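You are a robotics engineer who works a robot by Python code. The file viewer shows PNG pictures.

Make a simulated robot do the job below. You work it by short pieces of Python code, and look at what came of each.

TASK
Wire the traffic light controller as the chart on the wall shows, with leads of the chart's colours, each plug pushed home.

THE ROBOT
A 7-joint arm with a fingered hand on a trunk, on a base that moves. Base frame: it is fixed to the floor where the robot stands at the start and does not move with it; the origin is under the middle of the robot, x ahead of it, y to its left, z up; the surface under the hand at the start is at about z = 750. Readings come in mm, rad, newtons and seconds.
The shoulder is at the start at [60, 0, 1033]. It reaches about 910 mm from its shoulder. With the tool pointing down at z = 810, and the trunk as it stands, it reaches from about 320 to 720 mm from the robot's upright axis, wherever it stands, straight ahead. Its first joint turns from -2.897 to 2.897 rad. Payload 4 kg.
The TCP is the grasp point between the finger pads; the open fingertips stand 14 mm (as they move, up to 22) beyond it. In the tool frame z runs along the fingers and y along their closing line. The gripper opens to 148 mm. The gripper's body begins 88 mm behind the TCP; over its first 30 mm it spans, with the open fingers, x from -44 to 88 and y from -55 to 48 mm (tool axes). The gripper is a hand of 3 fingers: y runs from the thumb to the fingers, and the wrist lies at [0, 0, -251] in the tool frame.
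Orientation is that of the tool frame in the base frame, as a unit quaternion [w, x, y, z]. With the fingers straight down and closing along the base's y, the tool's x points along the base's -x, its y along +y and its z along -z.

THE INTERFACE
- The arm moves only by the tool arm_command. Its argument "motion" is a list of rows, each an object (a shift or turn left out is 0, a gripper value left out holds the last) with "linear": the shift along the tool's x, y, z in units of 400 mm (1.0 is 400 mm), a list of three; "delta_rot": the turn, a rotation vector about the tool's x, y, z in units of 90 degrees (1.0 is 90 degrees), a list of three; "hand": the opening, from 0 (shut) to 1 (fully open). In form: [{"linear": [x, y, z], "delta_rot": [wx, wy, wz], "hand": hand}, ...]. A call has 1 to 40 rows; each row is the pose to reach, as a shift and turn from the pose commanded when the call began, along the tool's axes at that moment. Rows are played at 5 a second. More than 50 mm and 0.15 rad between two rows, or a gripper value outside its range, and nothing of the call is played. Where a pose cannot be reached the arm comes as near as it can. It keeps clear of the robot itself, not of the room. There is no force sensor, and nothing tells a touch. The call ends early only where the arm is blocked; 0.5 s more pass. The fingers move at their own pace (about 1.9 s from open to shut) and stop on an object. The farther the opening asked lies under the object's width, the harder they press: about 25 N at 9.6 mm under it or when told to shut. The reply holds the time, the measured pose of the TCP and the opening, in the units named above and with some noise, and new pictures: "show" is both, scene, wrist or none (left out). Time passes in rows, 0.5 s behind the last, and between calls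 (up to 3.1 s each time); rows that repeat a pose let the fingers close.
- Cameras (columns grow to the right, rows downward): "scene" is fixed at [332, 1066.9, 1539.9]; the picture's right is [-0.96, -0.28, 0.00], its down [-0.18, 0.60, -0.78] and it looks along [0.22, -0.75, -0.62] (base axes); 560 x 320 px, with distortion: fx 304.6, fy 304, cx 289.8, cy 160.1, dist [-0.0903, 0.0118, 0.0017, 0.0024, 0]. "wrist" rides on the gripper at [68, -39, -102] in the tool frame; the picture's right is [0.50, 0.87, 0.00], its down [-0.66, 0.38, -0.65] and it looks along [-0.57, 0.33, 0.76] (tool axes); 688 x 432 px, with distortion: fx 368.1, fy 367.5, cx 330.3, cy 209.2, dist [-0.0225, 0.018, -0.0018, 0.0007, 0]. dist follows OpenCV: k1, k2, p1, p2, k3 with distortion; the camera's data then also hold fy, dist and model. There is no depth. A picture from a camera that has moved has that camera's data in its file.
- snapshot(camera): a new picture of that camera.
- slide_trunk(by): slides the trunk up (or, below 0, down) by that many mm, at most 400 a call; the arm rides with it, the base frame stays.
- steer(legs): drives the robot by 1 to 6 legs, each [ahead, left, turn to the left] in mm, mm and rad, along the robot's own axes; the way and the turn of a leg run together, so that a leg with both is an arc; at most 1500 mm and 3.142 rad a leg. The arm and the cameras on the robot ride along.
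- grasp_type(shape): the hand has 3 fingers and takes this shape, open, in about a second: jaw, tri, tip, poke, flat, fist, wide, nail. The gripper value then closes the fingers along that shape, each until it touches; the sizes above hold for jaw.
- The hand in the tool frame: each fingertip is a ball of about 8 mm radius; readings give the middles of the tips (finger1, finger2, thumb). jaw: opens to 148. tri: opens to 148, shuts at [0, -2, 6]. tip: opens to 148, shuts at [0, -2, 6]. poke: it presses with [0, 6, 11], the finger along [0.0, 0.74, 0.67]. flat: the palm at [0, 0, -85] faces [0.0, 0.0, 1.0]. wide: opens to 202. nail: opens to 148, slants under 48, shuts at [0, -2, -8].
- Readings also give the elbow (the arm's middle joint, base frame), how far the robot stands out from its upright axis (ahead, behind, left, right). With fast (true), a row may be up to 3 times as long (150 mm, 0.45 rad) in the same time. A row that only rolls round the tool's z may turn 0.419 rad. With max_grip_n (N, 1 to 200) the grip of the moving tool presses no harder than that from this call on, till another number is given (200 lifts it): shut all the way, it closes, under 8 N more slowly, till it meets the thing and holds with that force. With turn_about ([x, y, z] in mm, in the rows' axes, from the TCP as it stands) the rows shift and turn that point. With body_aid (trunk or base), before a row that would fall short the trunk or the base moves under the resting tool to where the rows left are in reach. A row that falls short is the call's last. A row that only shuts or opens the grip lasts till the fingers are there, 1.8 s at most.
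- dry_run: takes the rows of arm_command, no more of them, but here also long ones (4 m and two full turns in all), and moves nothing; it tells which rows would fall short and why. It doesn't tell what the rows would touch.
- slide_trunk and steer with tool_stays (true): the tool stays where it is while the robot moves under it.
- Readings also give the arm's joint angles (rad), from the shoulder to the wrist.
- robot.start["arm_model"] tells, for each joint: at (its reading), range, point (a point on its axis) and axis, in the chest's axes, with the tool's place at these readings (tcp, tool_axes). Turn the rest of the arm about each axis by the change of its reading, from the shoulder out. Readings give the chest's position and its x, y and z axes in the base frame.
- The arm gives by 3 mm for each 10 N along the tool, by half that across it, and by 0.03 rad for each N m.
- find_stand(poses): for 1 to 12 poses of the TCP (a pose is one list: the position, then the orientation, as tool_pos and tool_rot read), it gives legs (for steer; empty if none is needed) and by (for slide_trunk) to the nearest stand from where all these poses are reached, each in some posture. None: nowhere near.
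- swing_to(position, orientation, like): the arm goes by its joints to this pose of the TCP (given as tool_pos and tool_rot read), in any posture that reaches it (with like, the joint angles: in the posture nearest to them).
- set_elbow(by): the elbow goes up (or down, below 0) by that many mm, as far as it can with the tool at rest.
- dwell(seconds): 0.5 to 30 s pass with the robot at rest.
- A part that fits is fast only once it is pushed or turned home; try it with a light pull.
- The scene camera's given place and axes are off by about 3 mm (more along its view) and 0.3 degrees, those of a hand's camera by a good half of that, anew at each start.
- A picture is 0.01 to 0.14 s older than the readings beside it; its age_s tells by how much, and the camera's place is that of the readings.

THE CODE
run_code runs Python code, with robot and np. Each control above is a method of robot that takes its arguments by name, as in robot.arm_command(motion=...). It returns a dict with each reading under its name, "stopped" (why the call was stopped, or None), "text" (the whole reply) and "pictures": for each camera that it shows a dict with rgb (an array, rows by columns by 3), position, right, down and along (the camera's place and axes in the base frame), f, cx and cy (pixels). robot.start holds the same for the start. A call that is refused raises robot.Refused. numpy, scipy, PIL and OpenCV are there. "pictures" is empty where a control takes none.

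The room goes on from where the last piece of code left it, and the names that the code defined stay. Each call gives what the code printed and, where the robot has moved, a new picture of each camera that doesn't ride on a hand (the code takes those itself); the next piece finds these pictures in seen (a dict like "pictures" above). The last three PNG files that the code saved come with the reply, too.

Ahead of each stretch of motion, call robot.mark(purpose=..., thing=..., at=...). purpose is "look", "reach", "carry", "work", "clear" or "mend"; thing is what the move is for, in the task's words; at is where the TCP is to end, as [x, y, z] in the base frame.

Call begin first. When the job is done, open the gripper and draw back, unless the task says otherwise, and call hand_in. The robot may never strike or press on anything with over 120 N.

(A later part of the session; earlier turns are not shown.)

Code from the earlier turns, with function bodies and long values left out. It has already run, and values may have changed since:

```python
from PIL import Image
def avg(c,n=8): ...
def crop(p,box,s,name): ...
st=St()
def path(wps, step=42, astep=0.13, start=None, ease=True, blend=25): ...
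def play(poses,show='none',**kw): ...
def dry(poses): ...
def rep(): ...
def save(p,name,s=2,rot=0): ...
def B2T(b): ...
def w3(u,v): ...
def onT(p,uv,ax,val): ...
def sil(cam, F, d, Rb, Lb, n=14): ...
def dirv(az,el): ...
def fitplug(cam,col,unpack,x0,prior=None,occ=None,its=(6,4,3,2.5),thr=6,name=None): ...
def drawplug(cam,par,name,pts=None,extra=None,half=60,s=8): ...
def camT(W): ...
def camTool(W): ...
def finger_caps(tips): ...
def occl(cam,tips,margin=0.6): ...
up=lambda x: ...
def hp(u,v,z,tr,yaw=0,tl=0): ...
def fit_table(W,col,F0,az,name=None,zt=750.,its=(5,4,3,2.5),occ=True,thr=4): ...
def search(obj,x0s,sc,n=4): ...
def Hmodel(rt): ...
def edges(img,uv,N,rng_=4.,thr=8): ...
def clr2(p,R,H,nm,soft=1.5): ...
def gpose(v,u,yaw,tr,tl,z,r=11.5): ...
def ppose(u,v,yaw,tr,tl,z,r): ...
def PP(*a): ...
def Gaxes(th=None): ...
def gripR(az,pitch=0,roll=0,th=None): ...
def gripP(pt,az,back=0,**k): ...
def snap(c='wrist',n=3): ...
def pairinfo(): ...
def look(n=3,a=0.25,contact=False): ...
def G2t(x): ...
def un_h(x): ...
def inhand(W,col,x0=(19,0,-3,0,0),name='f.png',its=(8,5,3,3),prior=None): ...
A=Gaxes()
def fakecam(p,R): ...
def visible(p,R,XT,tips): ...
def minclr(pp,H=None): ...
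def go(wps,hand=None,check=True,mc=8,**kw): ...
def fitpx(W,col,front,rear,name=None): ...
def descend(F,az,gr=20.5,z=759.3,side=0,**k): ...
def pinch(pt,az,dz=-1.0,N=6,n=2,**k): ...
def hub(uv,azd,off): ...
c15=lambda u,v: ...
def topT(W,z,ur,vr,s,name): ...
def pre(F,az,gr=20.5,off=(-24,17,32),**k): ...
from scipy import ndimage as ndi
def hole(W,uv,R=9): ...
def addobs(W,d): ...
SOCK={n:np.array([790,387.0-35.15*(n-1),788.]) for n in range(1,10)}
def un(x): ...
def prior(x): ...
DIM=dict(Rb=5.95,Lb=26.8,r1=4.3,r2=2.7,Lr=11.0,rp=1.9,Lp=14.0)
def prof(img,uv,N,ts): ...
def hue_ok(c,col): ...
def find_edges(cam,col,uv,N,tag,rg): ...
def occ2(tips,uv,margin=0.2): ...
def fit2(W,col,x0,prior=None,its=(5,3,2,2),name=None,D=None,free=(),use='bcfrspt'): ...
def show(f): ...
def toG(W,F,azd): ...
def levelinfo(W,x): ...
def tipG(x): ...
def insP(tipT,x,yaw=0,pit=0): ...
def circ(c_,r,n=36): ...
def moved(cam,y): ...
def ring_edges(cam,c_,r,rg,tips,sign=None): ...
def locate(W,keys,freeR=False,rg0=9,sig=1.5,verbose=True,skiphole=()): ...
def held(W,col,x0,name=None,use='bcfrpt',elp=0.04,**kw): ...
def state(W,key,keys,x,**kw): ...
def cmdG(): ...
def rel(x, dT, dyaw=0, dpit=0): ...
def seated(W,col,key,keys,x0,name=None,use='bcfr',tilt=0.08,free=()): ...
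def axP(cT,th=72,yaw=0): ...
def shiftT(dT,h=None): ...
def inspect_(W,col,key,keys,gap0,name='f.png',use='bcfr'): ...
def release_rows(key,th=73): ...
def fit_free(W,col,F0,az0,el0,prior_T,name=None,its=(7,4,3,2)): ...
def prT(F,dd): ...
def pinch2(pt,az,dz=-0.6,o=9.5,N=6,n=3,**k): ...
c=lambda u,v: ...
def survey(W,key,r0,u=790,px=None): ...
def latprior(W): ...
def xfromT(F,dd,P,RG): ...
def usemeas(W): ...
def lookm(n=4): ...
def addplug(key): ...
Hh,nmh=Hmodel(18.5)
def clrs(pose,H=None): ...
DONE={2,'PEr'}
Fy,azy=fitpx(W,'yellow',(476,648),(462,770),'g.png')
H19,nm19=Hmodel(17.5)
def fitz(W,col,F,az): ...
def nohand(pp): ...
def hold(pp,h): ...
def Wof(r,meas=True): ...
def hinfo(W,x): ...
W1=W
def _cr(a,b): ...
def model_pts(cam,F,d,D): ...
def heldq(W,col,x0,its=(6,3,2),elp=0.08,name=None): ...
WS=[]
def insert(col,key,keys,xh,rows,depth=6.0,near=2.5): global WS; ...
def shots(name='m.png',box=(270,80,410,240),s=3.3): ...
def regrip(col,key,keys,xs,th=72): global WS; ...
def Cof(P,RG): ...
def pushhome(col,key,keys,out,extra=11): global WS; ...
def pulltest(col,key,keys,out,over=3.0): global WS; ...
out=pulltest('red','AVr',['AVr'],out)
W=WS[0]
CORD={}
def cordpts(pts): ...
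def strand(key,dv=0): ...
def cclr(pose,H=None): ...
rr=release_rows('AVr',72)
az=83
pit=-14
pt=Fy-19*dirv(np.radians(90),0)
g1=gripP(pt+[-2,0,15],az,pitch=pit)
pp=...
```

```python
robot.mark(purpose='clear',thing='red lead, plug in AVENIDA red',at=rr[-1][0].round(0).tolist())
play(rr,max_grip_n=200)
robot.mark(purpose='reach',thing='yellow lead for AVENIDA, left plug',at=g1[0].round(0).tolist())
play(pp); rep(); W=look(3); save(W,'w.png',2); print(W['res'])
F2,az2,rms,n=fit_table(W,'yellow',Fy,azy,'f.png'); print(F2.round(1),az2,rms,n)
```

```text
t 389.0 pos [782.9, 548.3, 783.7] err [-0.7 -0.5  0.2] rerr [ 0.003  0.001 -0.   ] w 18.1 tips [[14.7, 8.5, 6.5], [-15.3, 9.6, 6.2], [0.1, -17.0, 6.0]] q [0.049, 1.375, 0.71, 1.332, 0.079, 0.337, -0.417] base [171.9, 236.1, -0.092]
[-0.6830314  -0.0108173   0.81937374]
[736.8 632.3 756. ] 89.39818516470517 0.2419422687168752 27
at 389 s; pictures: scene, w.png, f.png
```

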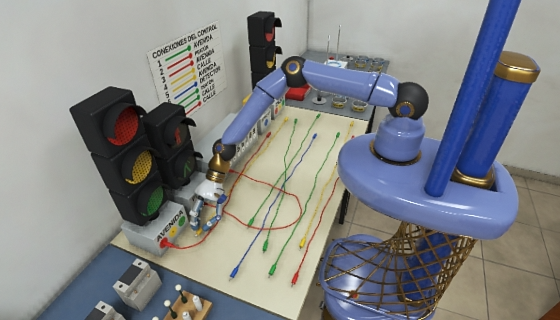

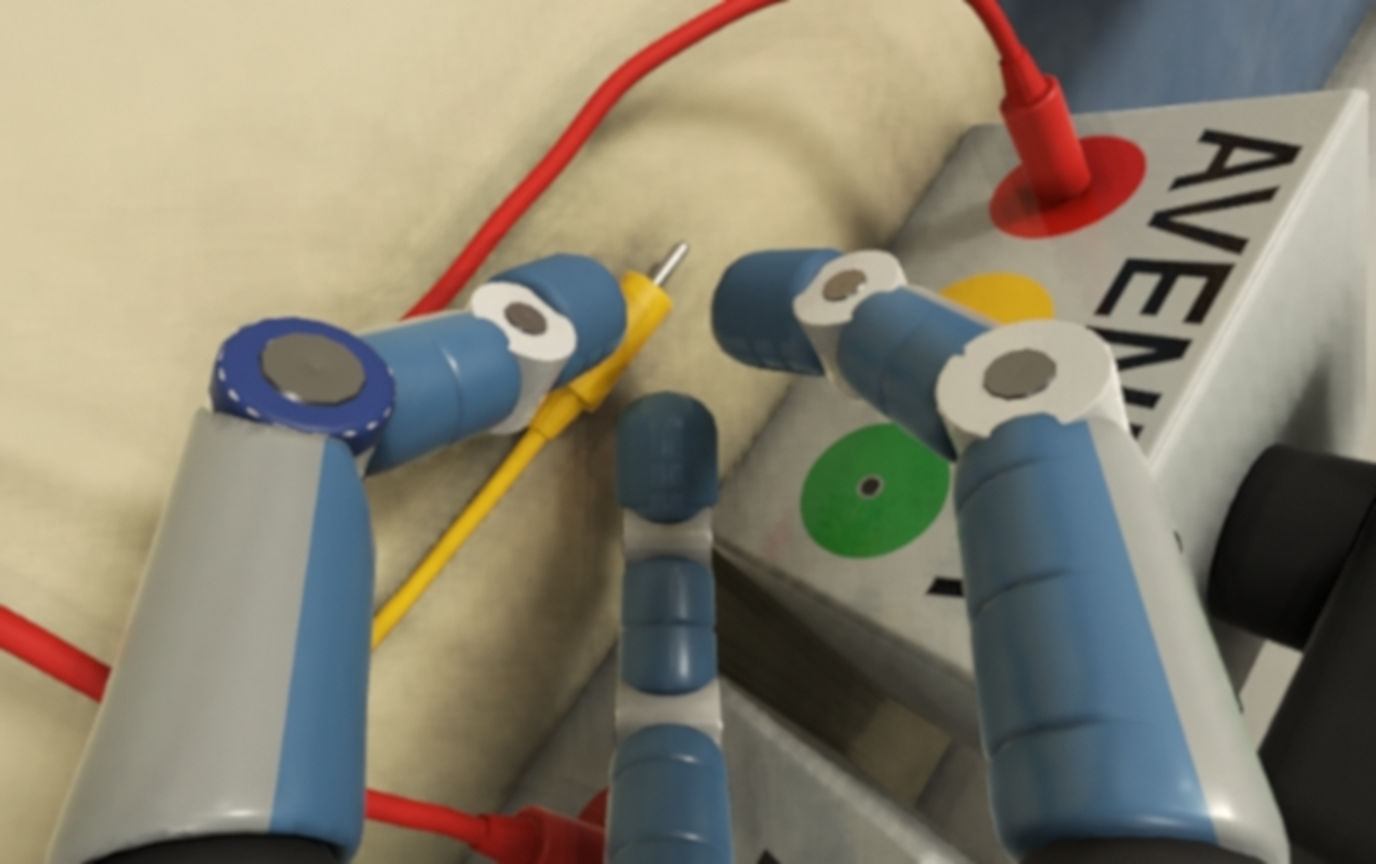

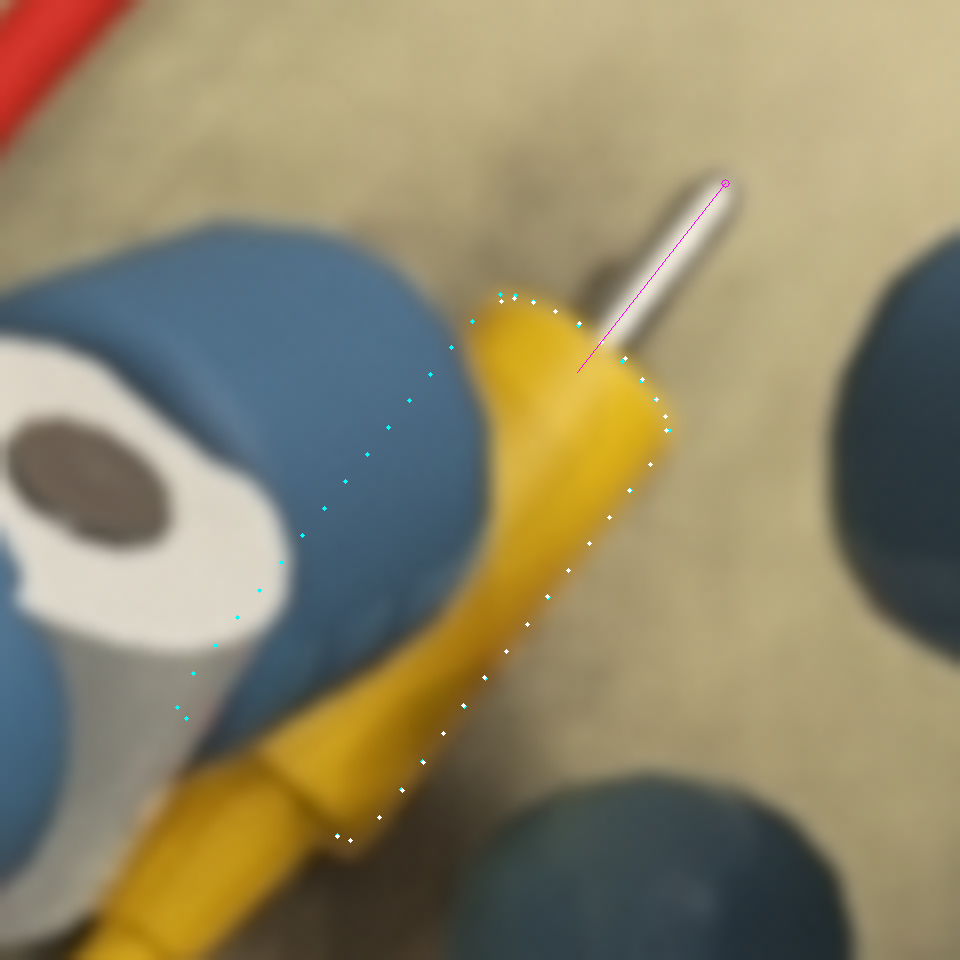

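```python
crop(W,(480,10,600,130),7,'c.png')
def grab(col,F,azp,az,pit=0,gr=19.3,z=759.5,N=4,o=9.0,press=2.6,pre_rows=()):
    global WS
    d=dirv(np.radians(azp),0); pt=np.array(F,float)-gr*d; pt[2]=z; G=lambda dz,b=0:gripP(pt+[0,0,dz]-b*d,az,pitch=pit)
    P0=cmdG()[0]; rows=list(pre_rows)
    if not rows:
        rows=path([G(6,0.5)],step=12,astep=0.1,ease=False)
    rows=nohand(rows+[G(1.3),G(0)])
    play(rows); print('down',st.r['time_s'],pairinfo())
    r=play([G(-0.8)+(o/148,),G(-1.0)+(o/148,),G(-1.6)+(o/148,),G(-press)+(o/148,)],max_grip_n=N,show='wrist'); W=Wof(r); WS=[W]; print('shut',r['time_s'],pairinfo(),W['res'].round(1))
    xh,ok=heldq(W,col,toG(W,F,azp),name='f.png'); hinfo(W,xh); return pt,xh,ok
pt,xh,ok=grab('yellow',F2,az2,83.5,-14,gr=19); save(WS[0],'w.png',2)
```

```text
down 389.8 w 18.2 sep 29.0 top [14.4, -0.0, 19.5] f2 [-0.1, -16.0, -1.4] th [-0.2, 13.0, -0.4]
shut 391.1 w 13.3 sep 23.9 top [7.0, 0.4, 13.3] f2 [1.0, -12.8, 0.8] th [0.8, 11.1, 1.0] [-0.1  1.3  1.8]
F [19.59 -0.33  0.13] az,el [1.9 5.1] [] sd [0.37 0.28 0.41] [0.8 1. ] rms 0.51 [8, 10, 6, 3, 0, 0, 3] {'b': 0.22, 'c': -0.14, 'f': -0.11, 'r': -0.19, 't': 0.96}
   axis at pair [ 0.9 -1.  -1.5] h 2.5
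at 391 s; pictures: scene, c.png, f.png, w.png
```

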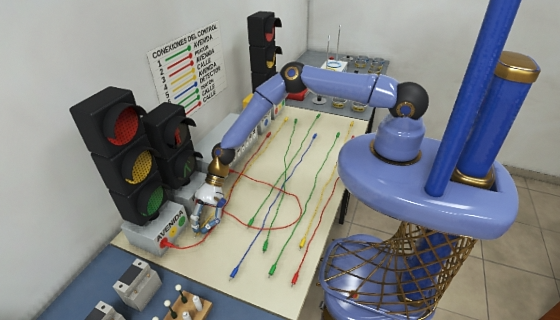

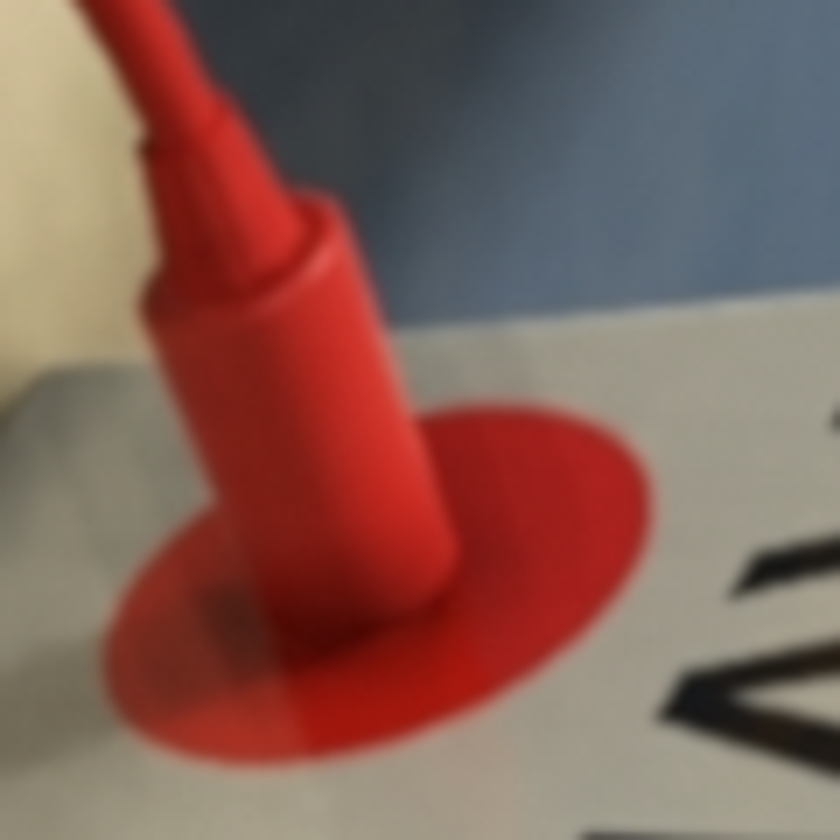

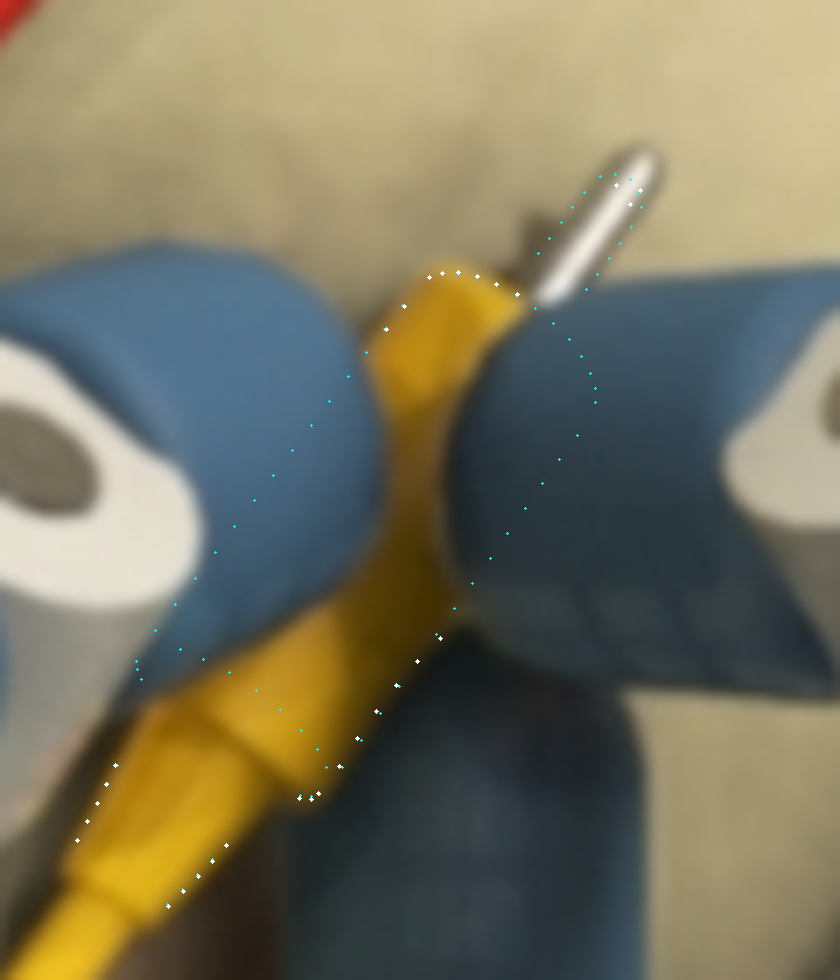

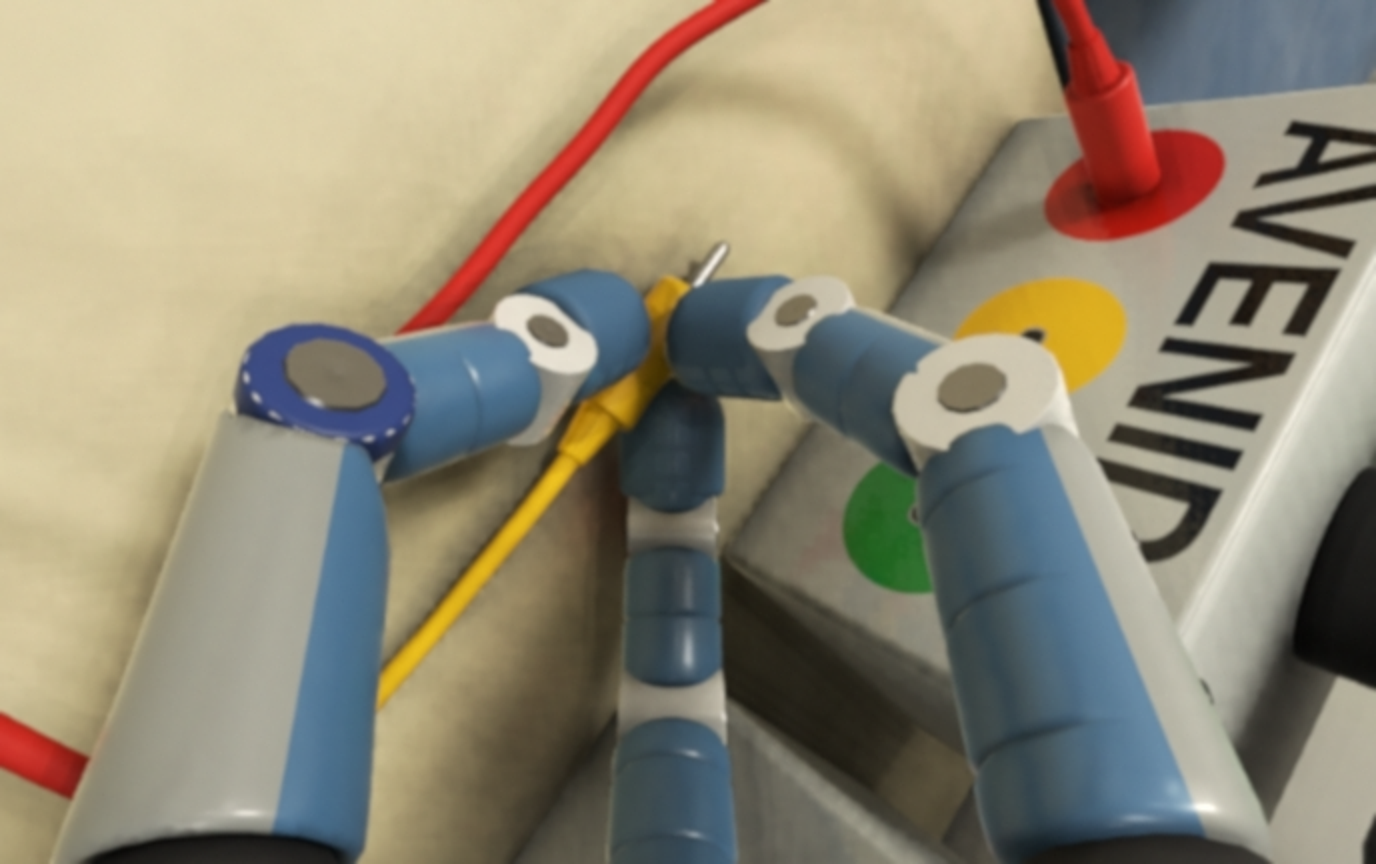

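```python
Wy=lookm(3); Wy1=WS[0]
x0=toG(Wy,F2,az2); print(x0[:3].round(2),np.degrees(x0[3:]).round(1))
lp=latprior(Wy)
f=fit2(Wy,'yellow',x0,prior=lambda y:lp(y)+[(y[4]-x0[4])/0.005],use='bcfr',name='f.png',its=(4,3,2)); show(f)
cm=camTool(Wy); uv,N,tag=model_pts(cm,G2t(f['x'][:3]),A@dirv(*f['x'][3:5]),DIM); e=find_edges(cm,'yellow',uv,N,tag,3); oc=occ2(Wy['tips'],uv)
ts=np.arange(-4,4.1,1); Pf=prof(cm['rgb'],uv,N,ts)
for i in range(len(uv)):
    if not oc[i] and not np.isnan(e[i]) and i%2==0: print(tag[i],uv[i].round(0),'%.2f'%e[i],'R',Pf[i,:,0].round(0).astype(int),'B',Pf[i,:,2].round(0).astype(int))
import dis
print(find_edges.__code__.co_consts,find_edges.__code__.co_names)
```

```text
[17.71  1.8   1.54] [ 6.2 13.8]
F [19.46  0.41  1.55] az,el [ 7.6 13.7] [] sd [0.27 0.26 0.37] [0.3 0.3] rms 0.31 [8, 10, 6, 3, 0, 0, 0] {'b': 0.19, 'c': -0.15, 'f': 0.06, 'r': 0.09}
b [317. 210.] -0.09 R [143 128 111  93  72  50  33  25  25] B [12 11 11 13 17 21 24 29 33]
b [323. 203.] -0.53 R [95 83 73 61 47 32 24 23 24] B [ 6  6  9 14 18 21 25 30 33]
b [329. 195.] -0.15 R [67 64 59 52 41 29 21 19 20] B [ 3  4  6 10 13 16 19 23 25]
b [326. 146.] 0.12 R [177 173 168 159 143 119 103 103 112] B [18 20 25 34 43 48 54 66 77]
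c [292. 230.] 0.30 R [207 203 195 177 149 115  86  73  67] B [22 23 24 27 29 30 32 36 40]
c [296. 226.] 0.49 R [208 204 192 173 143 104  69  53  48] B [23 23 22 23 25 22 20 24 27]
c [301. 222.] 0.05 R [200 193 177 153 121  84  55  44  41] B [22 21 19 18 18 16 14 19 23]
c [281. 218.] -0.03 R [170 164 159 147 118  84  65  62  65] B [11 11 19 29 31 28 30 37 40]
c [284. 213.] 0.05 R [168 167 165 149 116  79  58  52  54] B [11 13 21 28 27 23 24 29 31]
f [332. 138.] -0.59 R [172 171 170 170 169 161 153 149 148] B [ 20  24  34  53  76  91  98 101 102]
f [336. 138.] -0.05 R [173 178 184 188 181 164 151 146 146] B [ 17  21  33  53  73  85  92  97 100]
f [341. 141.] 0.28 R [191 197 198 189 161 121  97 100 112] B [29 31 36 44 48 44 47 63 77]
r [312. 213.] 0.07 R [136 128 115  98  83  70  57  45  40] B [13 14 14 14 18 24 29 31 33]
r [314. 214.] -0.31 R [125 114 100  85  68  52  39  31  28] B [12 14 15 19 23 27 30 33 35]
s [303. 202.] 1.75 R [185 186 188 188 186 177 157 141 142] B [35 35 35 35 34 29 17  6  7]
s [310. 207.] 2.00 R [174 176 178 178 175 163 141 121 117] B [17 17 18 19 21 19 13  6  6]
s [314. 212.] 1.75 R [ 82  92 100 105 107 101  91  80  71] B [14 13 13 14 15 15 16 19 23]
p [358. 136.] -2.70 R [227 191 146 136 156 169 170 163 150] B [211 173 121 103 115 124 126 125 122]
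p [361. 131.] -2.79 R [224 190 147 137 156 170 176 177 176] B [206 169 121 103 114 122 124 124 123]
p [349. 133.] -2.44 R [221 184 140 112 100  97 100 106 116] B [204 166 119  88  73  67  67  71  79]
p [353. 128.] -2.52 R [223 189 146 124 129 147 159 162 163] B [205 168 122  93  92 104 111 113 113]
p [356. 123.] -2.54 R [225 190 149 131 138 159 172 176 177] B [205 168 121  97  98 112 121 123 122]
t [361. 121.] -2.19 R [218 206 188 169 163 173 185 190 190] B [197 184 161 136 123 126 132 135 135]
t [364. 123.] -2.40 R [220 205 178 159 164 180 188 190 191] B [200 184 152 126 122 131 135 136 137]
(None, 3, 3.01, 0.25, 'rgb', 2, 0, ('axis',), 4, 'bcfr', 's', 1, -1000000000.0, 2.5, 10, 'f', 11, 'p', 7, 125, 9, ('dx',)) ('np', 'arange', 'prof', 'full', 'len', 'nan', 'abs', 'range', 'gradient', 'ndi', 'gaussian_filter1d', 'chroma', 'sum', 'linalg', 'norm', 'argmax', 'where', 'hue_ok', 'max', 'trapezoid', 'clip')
at 391 s; pictures: f.png
```

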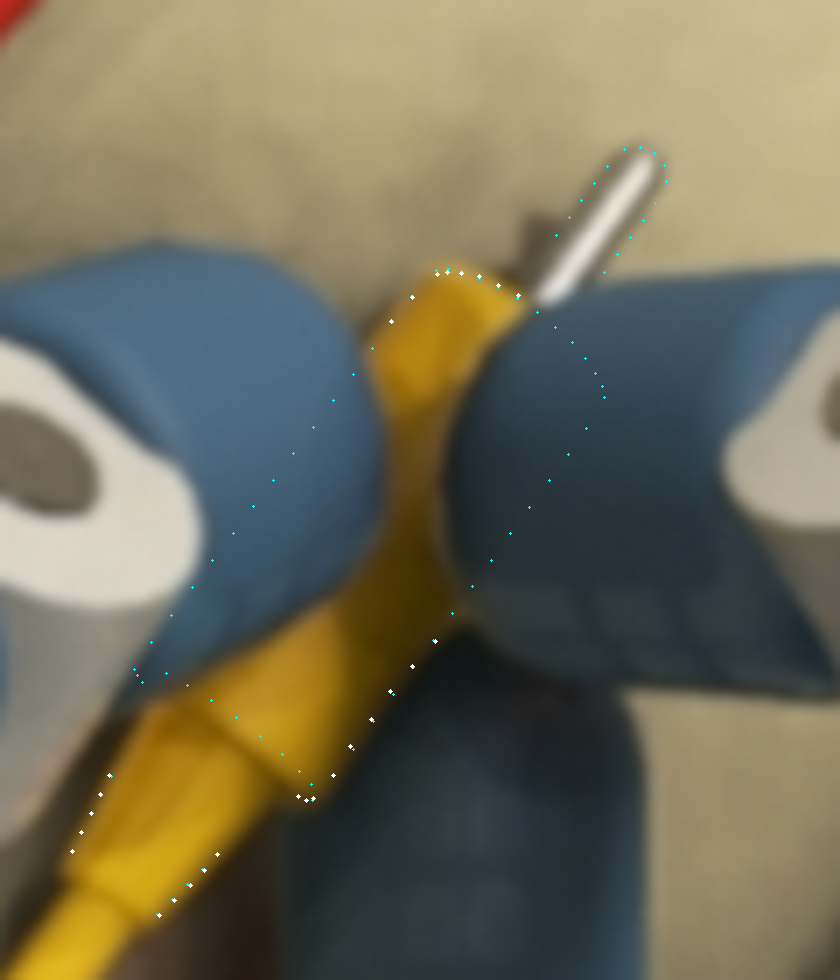

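```python
if 'find_edges0' not in globals(): find_edges0=find_edges
def find_edges(cam,col,uv,N,tag,rg):
    ip=np.isin(tag,['p','t']); e=np.full(len(uv),np.nan); e[~ip]=find_edges0(cam,col,uv[~ip],N[~ip],tag[~ip],rg)
    ts=np.arange(-rg-3,rg+3.01,0.25); Pf=prof(cam['rgb'],uv[ip],N[ip],ts); m=np.abs(ts)<=rg; out=[]
    for p in Pf:
        ch=np.argmax(p[ts>1].mean(0)); v=p[:,ch]; g=np.gradient(ndi.gaussian_filter1d(v,2))*4
        j=int(np.argmax(np.where(m,g*np.exp(-0.5*(ts/(1.2*rg))**2),-99)))
        while 0<j<len(g)-1 and g[j+1]>g[j]: j+=1
        while 0<j<len(g)-1 and g[j-1]>g[j]: j-=1
        if g[j]<3 or not m[j]: out.append(np.nan); continue
        den=g[j-1]-2*g[j]+g[j+1]; out.append(ts[j]+(0.125*(g[j-1]-g[j+1])/den if den<0 else 0))
    e[ip]=out; return e
for Wt in (Wy,Wy1):
    xh,ok=heldq(Wt,'yellow',toG(Wt,F2,az2),name='f.png'); hinfo(Wt,xh)
heldq(W1,'red',np.r_[20.5,-0.6,-2.7,0.017,0]);
xh,ok=heldq(Wy,'yellow',toG(Wy,F2,az2),elp=0.01); hinfo(Wy,xh)
```

```text
F [19.32  0.66  1.73] az,el [ 8.  13.9] [] sd [0.26 0.22 0.31] [0.5 0.7] rms 0.35 [8, 10, 6, 3, 0, 9, 4] {'b': 0.2, 'c': -0.16, 'f': 0.16, 'r': 0.16, 'p': -0.3, 't': -0.04}
   axis at pair [ 0.9 -1.9 -2.9] h 3.8
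F [19.28  0.69  1.8 ] az,el [ 8.1 14.1] [] sd [0.26 0.22 0.31] [0.5 0.7] rms 0.36 [8, 10, 6, 3, 0, 9, 4] {'b': 0.19, 'c': -0.12, 'f': 0.18, 'r': 0.13, 'p': -0.36, 't': -0.05}
   axis at pair [ 0.9 -1.9 -2.9] h 3.8
F [20.52 -0.61 -2.8 ] az,el [ 0.9 -0.5] [] sd [0.35 0.27 0.39] [0.4 0.5] rms 0.34 [10, 10, 7, 3, 0, 10, 5] {'b': -0.05, 'c': 0.21, 'f': 0.09, 'r': -0.22, 'p': 0.25, 't': -0.03}
F [19.18  0.82  1.97] az,el [ 8.3 14.3] [] sd [0.25 0.21 0.3 ] [0.4 0.6] rms 0.33 [8, 10, 6, 3, 0, 9, 5] {'b': 0.26, 'c': -0.13, 'f': 0.25, 'r': 0.09, 'p': -0.21, 't': -0.18}
   axis at pair [ 0.9 -1.8 -2.7] h 3.6
at 391 s; pictures: f.png
```

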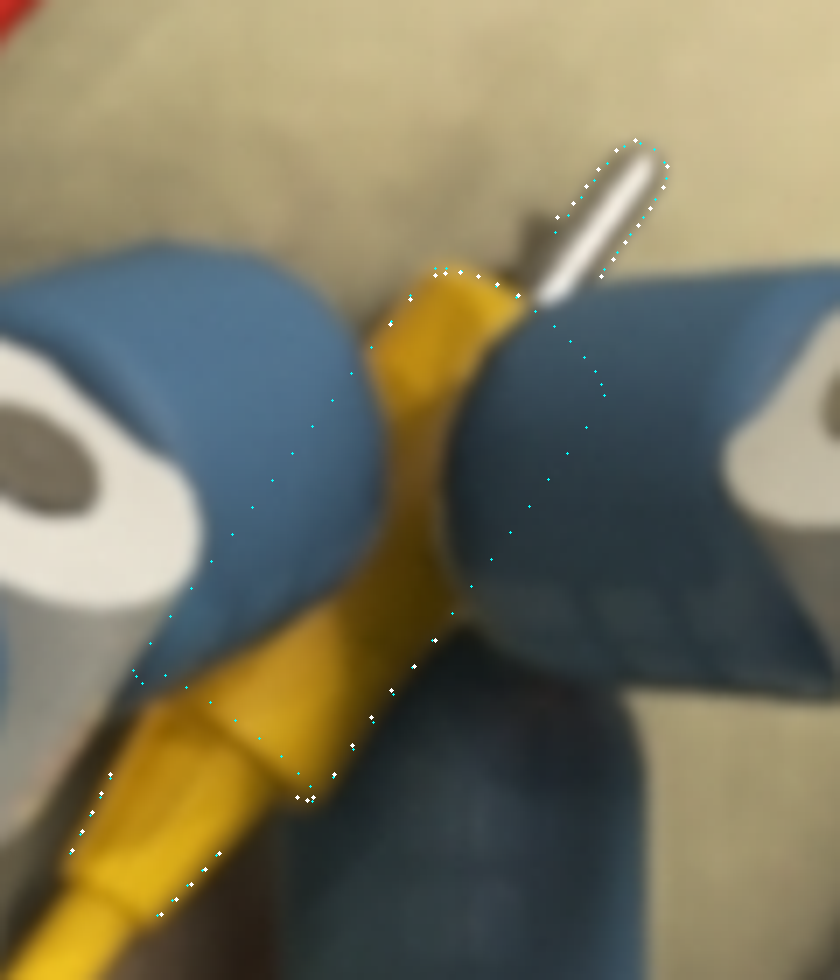

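```python
def insert(col,key,keys,xh,rows,depth=6.0,near=2.5,pmin=-16):
    global WS; WS=[]
    r=play(rows,show='wrist'); W=Wof(r); WS.append(W); print(r['time_s'],pairinfo())
    if r.get('stopped'): return xh,None
    xh,ok=heldq(W,col,xh); hinfo(W,xh)
    if not ok: print('NO PLUG FIT'); return xh,None
    e,an,P,RG=state(W,key,keys,xh)
    if np.abs(e[1:]).max()>9: print('far off'); return xh,None
    dy=-an[0]*(0.7 if abs(an[0])>2 else 0); dp=-an[1]*(0.7 if abs(an[1])>2.5 else 0)
    hp=np.degrees(np.arcsin(cmdG()[1][2,0])); dp=max(dp,min(0,pmin-hp))
    q=rel(xh,np.array([-near,0,0])-e,dy,dp); pp=nohand(path([q],step=5,astep=0.07,ease=False))
    r=play(pp,show='wrist'); W=Wof(r); WS.append(W); print(r['time_s'],pairinfo())
    xh,ok=heldq(W,col,xh,its=(4,2),elp=0.04); hinfo(W,xh)
    if not ok: print('NO PLUG FIT'); return xh,None
    e,an,P,RG=state(W,key,keys,xh)
    if np.abs(e[1:]).max()>4: print('still off'); return xh,None
    c=np.array([0,-e[1],-e[2]]); big=np.linalg.norm(c)>1.0
    rows2=([shiftT(c)] if big else [])+[shiftT(c+[dx,0,0]) for dx in np.linspace(0,depth-e[0],4)[1:]]
    r=play(rows2,show='wrist'); W=Wof(r); WS.append(W); print(r['time_s'],pairinfo())
    return xh,W
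def shots(name='m.png',box=(270,80,410,240),s=3.3):
    ims=[np.array(Image.fromarray(np.clip(W['rgb'],0,255).astype(np.uint8)).crop(box).resize((int((box[2]-box[0])*s),int((box[3]-box[1])*s)),Image.BICUBIC)) for W in WS]; Image.fromarray(np.hstack(ims)).save(name)
az=83.5; pit=-14
xp=xh.copy(); xp[4]+=np.radians(1); xp[2]-=0.3
goal=insP(SOCK['AVy']+[-8,0.4,0.5],xp,pit=1.5)
rows=[gripP(pt+[0,0,-0.2],az,pitch=pit),gripP(pt+[0,0,3.5],az,pitch=pit)]
rows=nohand(rows+path([gripP(pt+[-1,7,17],az-6,pitch=pit),gripP([739,652,790],45,pitch=pit),goal],start=rows[-1],step=25,astep=0.145,blend=6))
H13=Hmodel(13)[0]; print(len(rows),[minclr([q],H13) for q in rows],[cclr(q,H13) for q in rows],dry(rows)[:30])
```

```text
15 [np.float64(4.7), np.float64(6.9), np.float64(12.5), np.float64(19.1), np.float64(25.8), np.float64(32.0), np.float64(31.5), np.float64(28.8), np.float64(26.0), np.float64(23.5), np.float64(21.2), np.float64(19.2), np.float64(17.4), np.float64(13.4), np.float64(11.2)] [{}, {}, {}, {}, {}, {}, {}, {}, {}, {}, {}, {}, {}, {'AVr': (12.0, 'th')}, {'AVr': (10.9, 'th')}] every row is in reach
fingerti
at 391 s; pictures: scene
```

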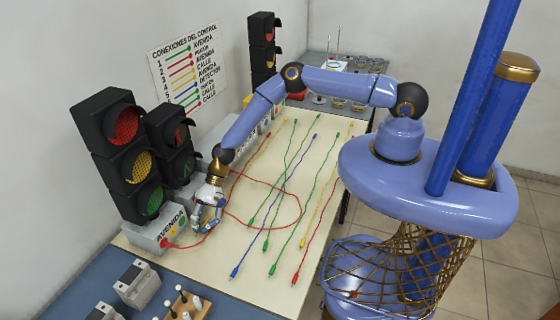

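```python
robot.mark(purpose='carry',thing='yellow lead, plug to AVENIDA yellow',at=goal[0].round(0).tolist())
xh,W=insert('yellow','AVy',['AVy'],xh,rows,depth=5.5,pmin=-14); shots(); save(WS[-1],'w.png',2)
if W is not None: xs,gap,dd,P,RG=seated(W,'yellow','AVy',['AVy'],xh,'f.png'); print('lag',(P-cmdG()[0]).round(2))
```

```text
394.5 w 9.2 sep 20.0 top [9.1, 0.1, 14.4] f2 [1.1, -8.9, 2.5] th [0.8, 11.1, 1.0]
F [18.8   1.55  2.24] az,el [ 5.6 14.3] [] sd [3.93 1.67 3.88] [5.5 4.4] rms 0.44 [0, 0, 0, 0, 0, 0, 3] {'t': 0.06}
   axis at pair [ 0.9 -0.2 -2.3] h 4.1
NO PLUG FIT
at 394 s; pictures: scene, m.png, w.png
```

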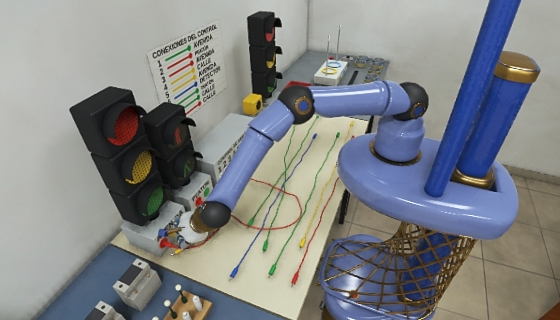

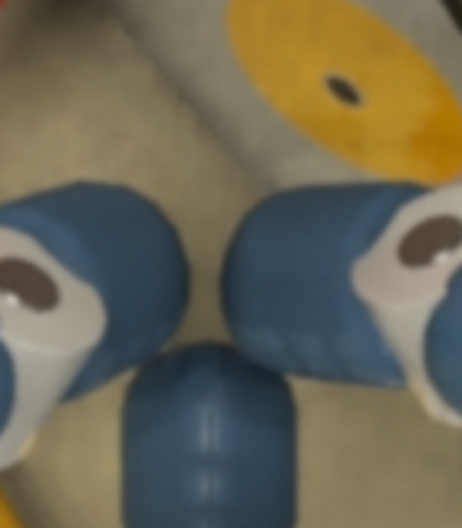

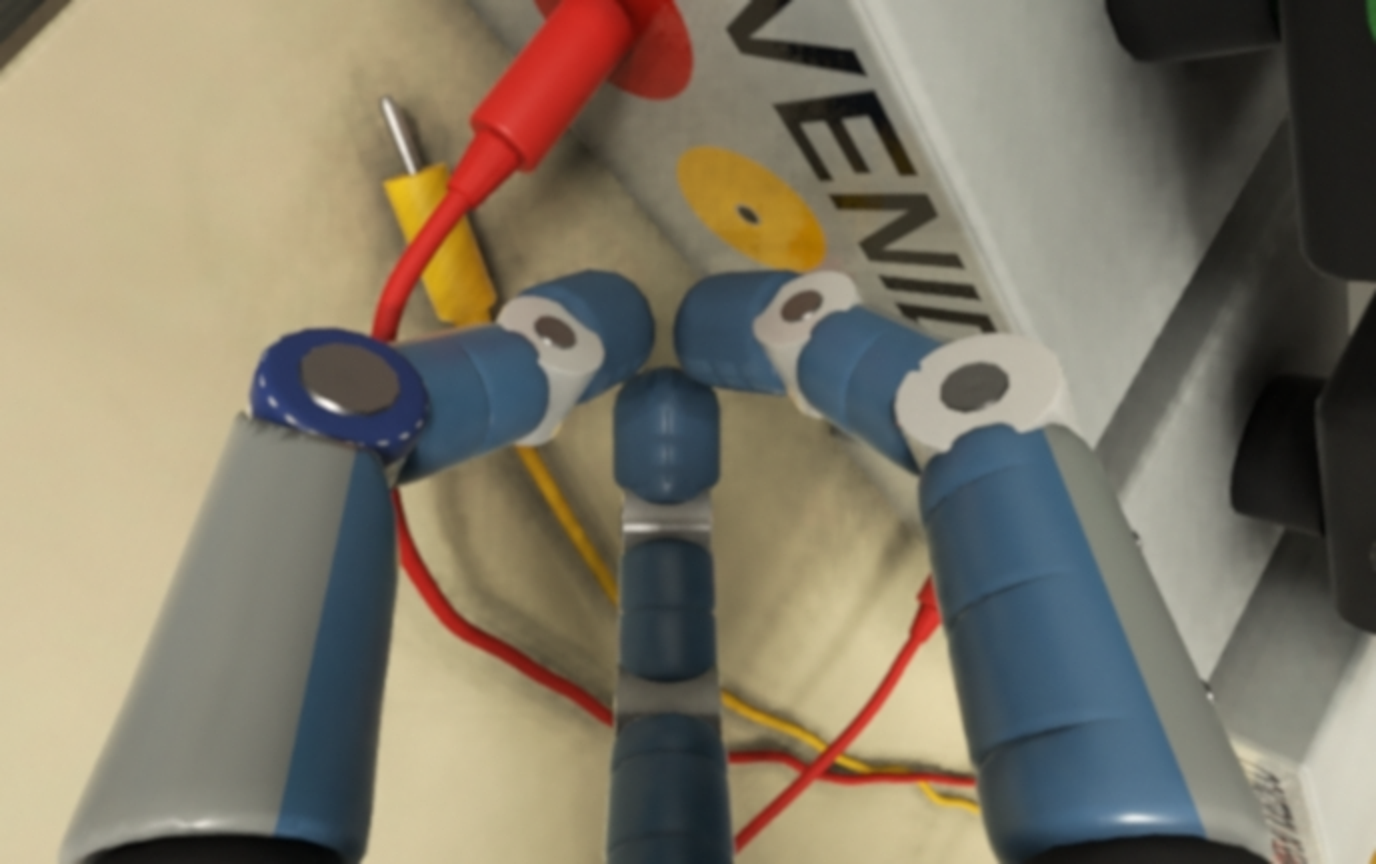

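```python
W=look(3); Fy,azy=fitpx(W,'yellow',(415,182),(468,315),'f.png')
print('yellow cord',onT(W,[w3(528,455),w3(570,525),w3(610,590),w3(730,697),w3(820,745),w3(920,785)],2,752).round(0).tolist())
print('red plug rear/relief end',onT(W,[w3(497,145),w3(463,197),w3(420,255),w3(385,320)],2,787).round(0).tolist())
print('red cord low',onT(W,[w3(410,560),w3(460,625),w3(540,675),w3(610,715),w3(740,757),w3(860,778)],2,753).round(0).tolist())
S=avg('scene',6); topT(S,755,(600,820),(480,790),4,'t.png')
for gr in (19,23):
    pt=Fy-gr*dirv(np.radians(azy),0); pt[2]=759; print(pt.round(1),clrs(gripP(pt,azy),H19),cclr(gripP(pt,azy)))
```

```text
yellow [757.2 715.5 756. ] 62.0 init [756.2 714.5 756. ] 62.2 rms 0.81 39
yellow cord [[728.0, 657.0, 752.0], [720.0, 635.0, 752.0], [712.0, 612.0, 752.0], [705.0, 544.0, 752.0], [707.0, 483.0, 752.0], [714.0, 395.0, 752.0]]
red plug rear/relief end [[762.0, 715.0, 787.0], [752.0, 714.0, 787.0], [741.0, 714.0, 787.0], [730.0, 712.0, 787.0]]
red cord low [[695.0, 666.0, 753.0], [687.0, 645.0, 753.0], [685.0, 616.0, 753.0], [684.0, 586.0, 753.0], [690.0, 523.0, 753.0], [704.0, 446.0, 753.0]]
[748.3 698.7 759. ] {'plugAVr': (-9.2, 'f1')} {'AVr': (-3.7, 'f1')}
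[746.4 695.1 759. ] {'plugAVr': (-5.6, 'f1')} {'AVr': (-0.6, 'f1')}
at 394 s; pictures: f.png, t.png
```

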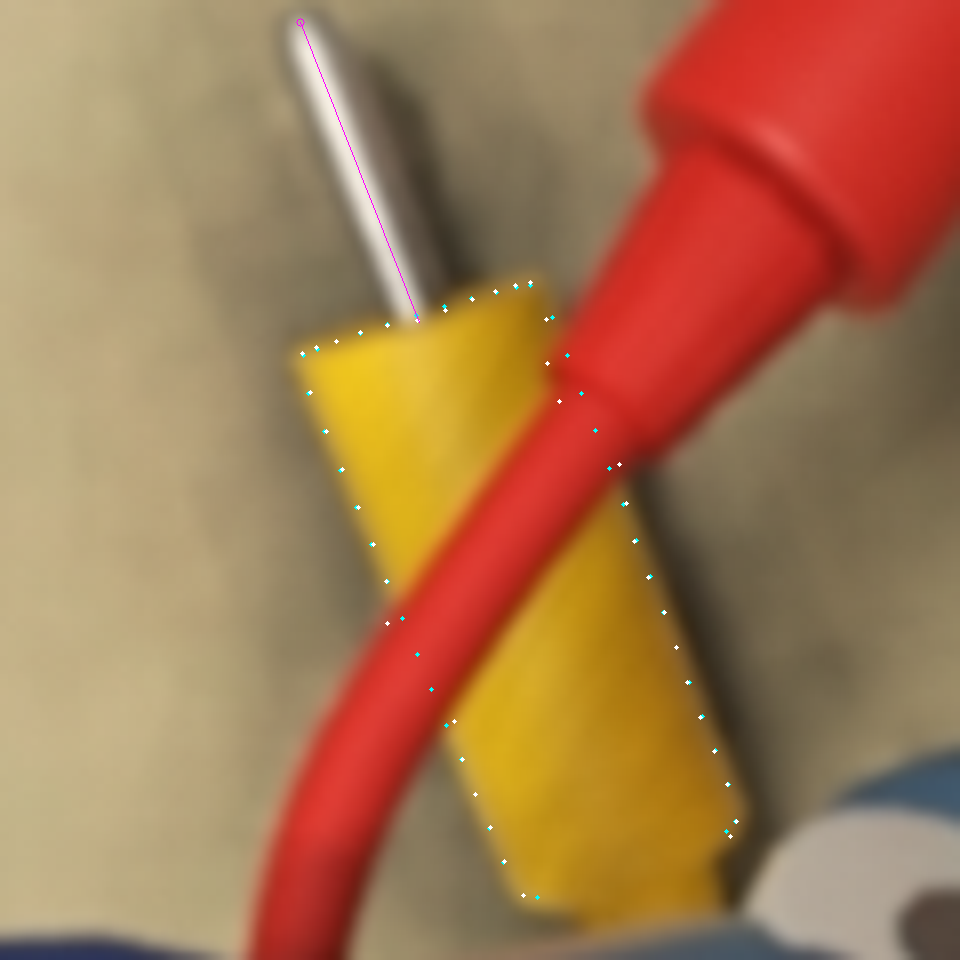

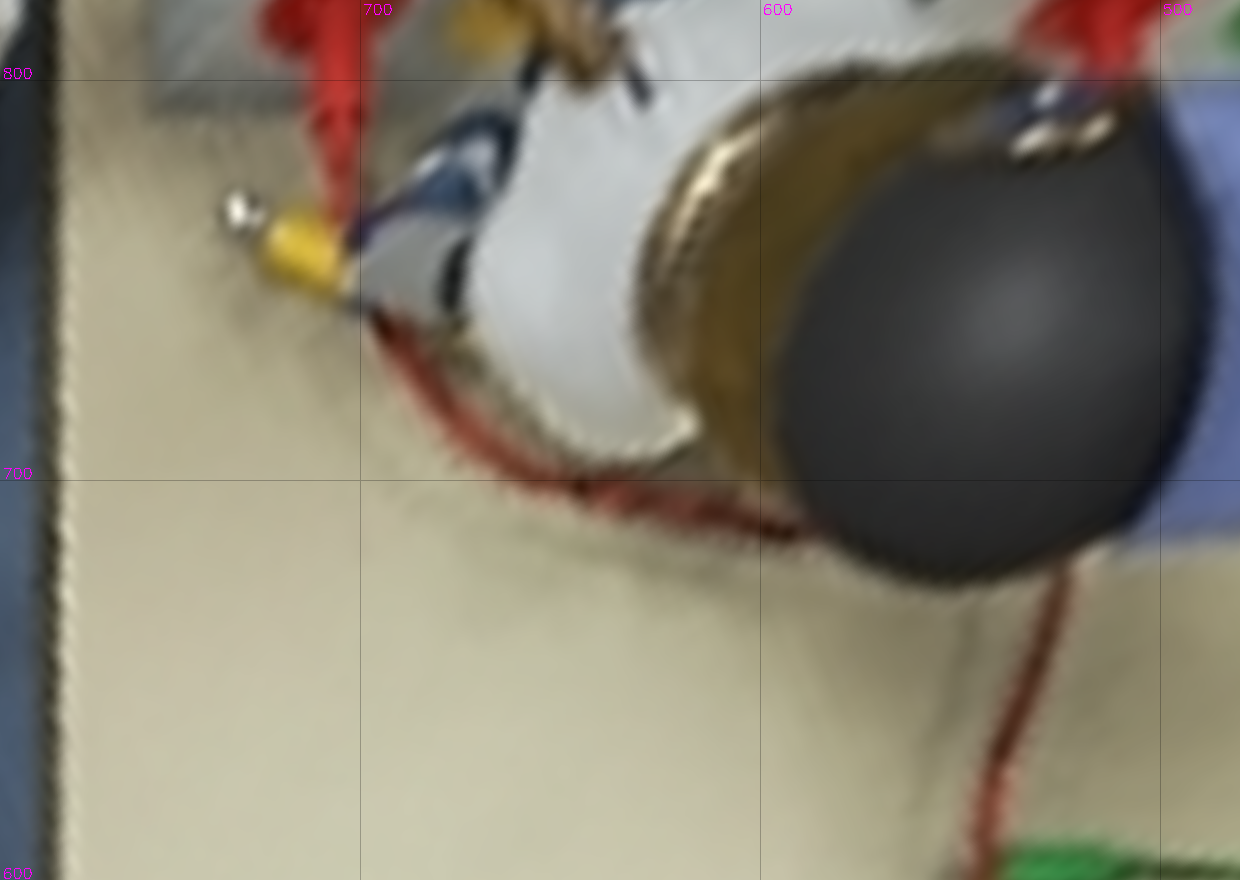

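```python
az=azy; pit=2; d=dirv(np.radians(az),0); l=np.array([-d[1],d[0],0]); pt=Fy-23.3*d; pt[2]=759.6
g1=gripP(pt-9*d+[0,0,6],az,pitch=pit)
pp=hold(path([gripP(pt-28*d-10*l+[0,0,22],az-22,pitch=-3),gripP(pt-22*d-5*l+[0,0,11],az-4,pitch=pit),g1],step=18,astep=0.145,blend=5),18.5/148)
print(len(pp),[minclr([q],H19) for q in pp],[cclr(q) for q in pp],dry(pp)[:25])
robot.mark(purpose='mend',thing='yellow lead for AVENIDA, left plug',at=g1[0].round(0).tolist())
play(pp,max_grip_n=200); rep(); W=look(3); save(W,'w.png',2); print(W['res'],pairinfo())
F2,az2,rms,n=fit_table(W,'yellow',Fy,azy,'f.png'); print(F2.round(1),az2,rms,n)
```

```text
11 [np.float64(11.2), np.float64(14.9), np.float64(16.8), np.float64(19.0), np.float64(21.6), np.float64(24.3), np.float64(25.2), np.float64(20.9), np.float64(17.2), np.float64(8.2), np.float64(2.6)] [{'AVr': (8.3, 'th')}, {'AVr': (9.7, 'th')}, {'AVr': (11.6, 'th')}, {}, {}, {}, {}, {}, {}, {'AVr': (11.2, 'f1')}, {'AVr': (5.6, 'f1')}] every row is in reach
fin
t 397.2 pos [796.9, 621.0, 773.5] err [-0.7  0.6 -1.2] rerr [-0.004  0.001 -0.003] w 19.8 tips [[15.8, 8.8, 6.6], [-15.3, 8.9, 5.6], [0.3, -16.7, 5.7]] q [-0.054, 1.485, 0.709, 1.417, -0.632, -0.311, 0.546] base [171.9, 236.1, -0.092]
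[-0.17536512  0.05371516  0.01770714] w 19.8 sep 30.0 top [15.1, 0.3, 20.4] f2 [-0.8, -15.4, -1.3] th [-0.3, 14.6, -0.8]
[758.8 716.9 756. ] 61.74322393373565 0.2333155222551184 33
at 397 s; pictures: scene, w.png, f.png
```

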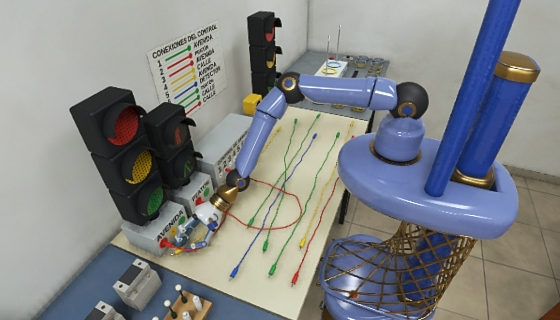

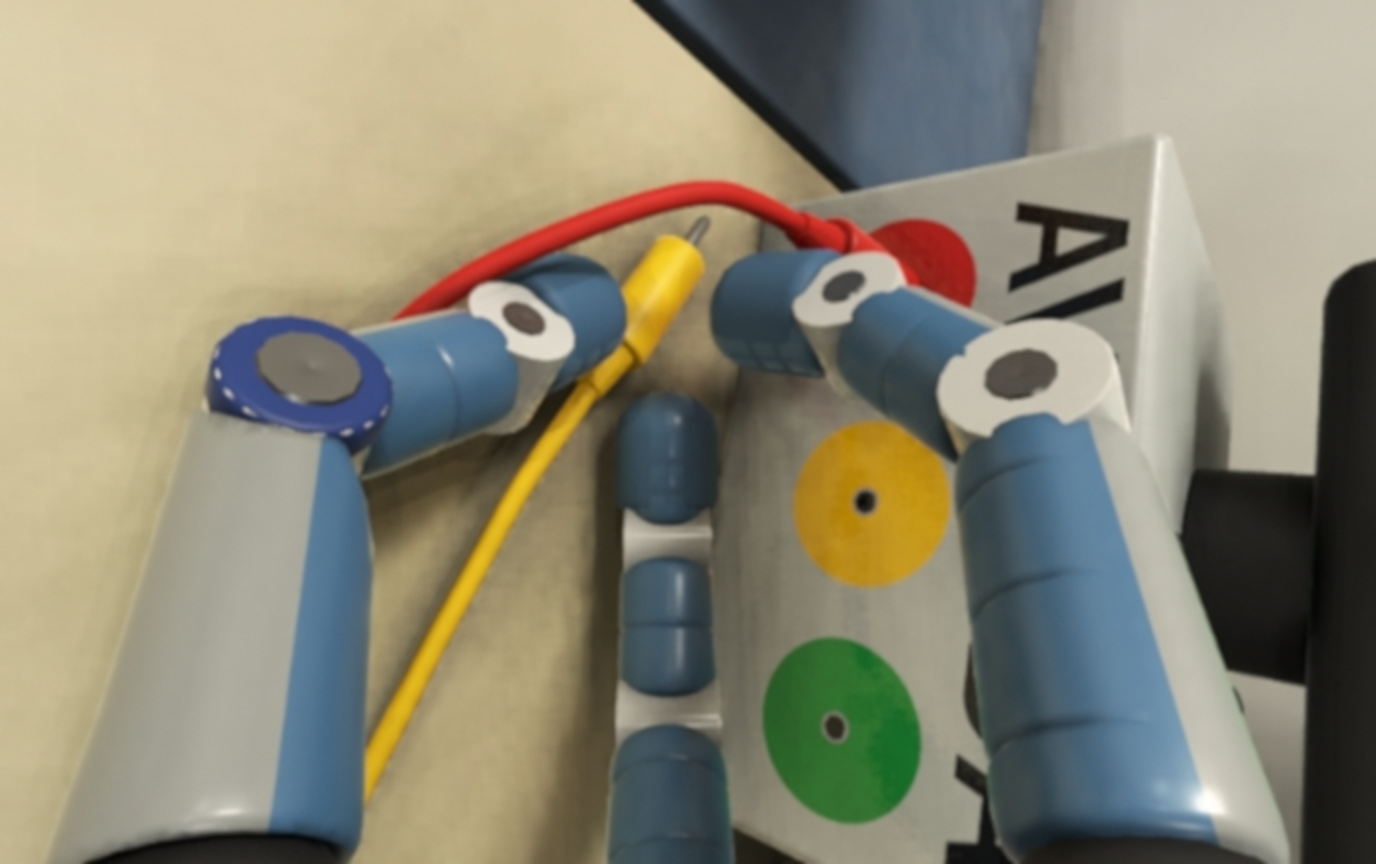

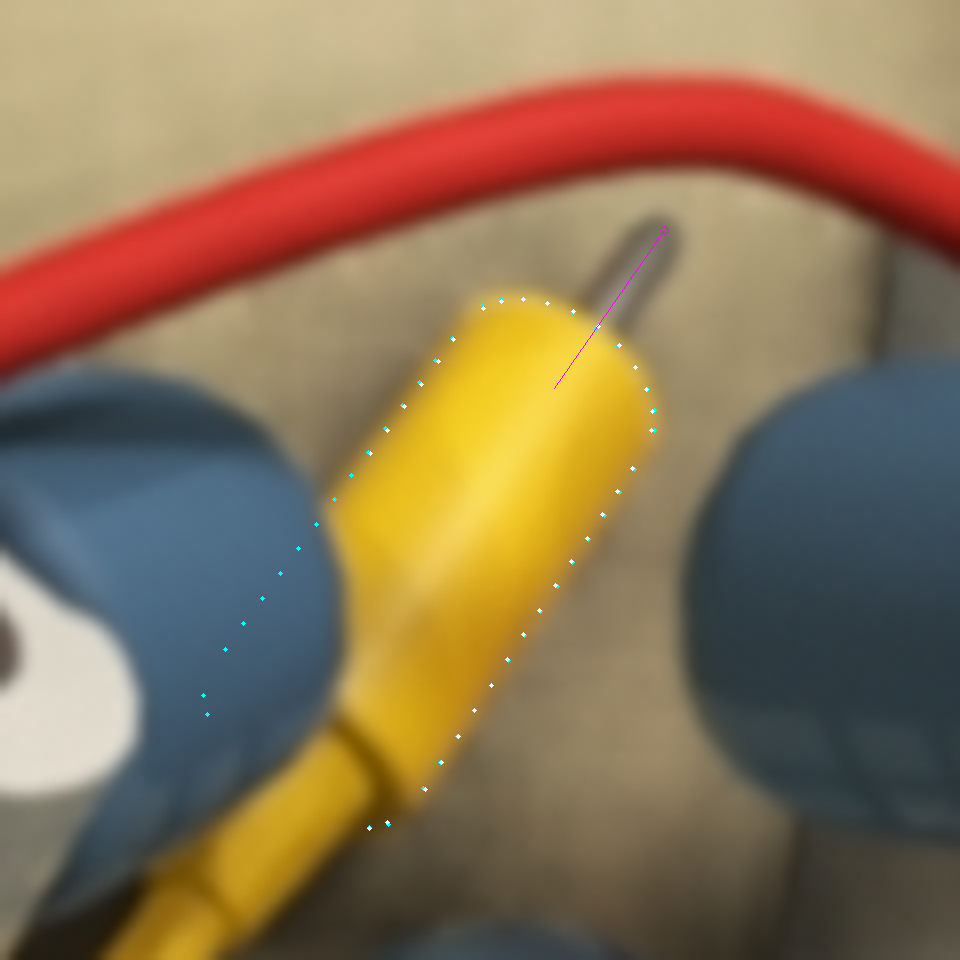

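```python
az=az2; d=dirv(np.radians(az),0); pt=F2-23.2*d; pt[2]=759.6
pt,xh,ok=grab('yellow',F2,az2,az2,2,gr=23.2,z=759.6,N=3,press=2.2,pre_rows=[gripP(pt-5*d+[0,0,3.5],az,pitch=2)]); save(WS[0],'w.png',2)
```

```text
down 397.9 w 19.9 sep 30.0 top [15.1, 0.3, 20.4] f2 [-0.8, -15.4, -1.3] th [-0.3, 14.6, -0.8]
shut 399.1 w 12.0 sep 24.3 top [8.1, -0.1, 14.9] f2 [0.6, -12.8, 1.2] th [0.2, 11.5, 1.0] [-0.3  0.7  1.4]
F [24.18 -0.46 -3.  ] az,el [ 3.4 -2.4] [] sd [0.36 0.26 0.38] [0.4 0.5] rms 0.3 [7, 9, 9, 3, 0, 10, 5] {'b': 0.19, 'c': -0.21, 'f': 0.1, 'r': 0.12, 'p': -0.03, 't': 0.04}
   axis at pair [ 0.4 -1.9 -2. ] h 3.1
at 399 s; pictures: scene, f.png, w.png
```

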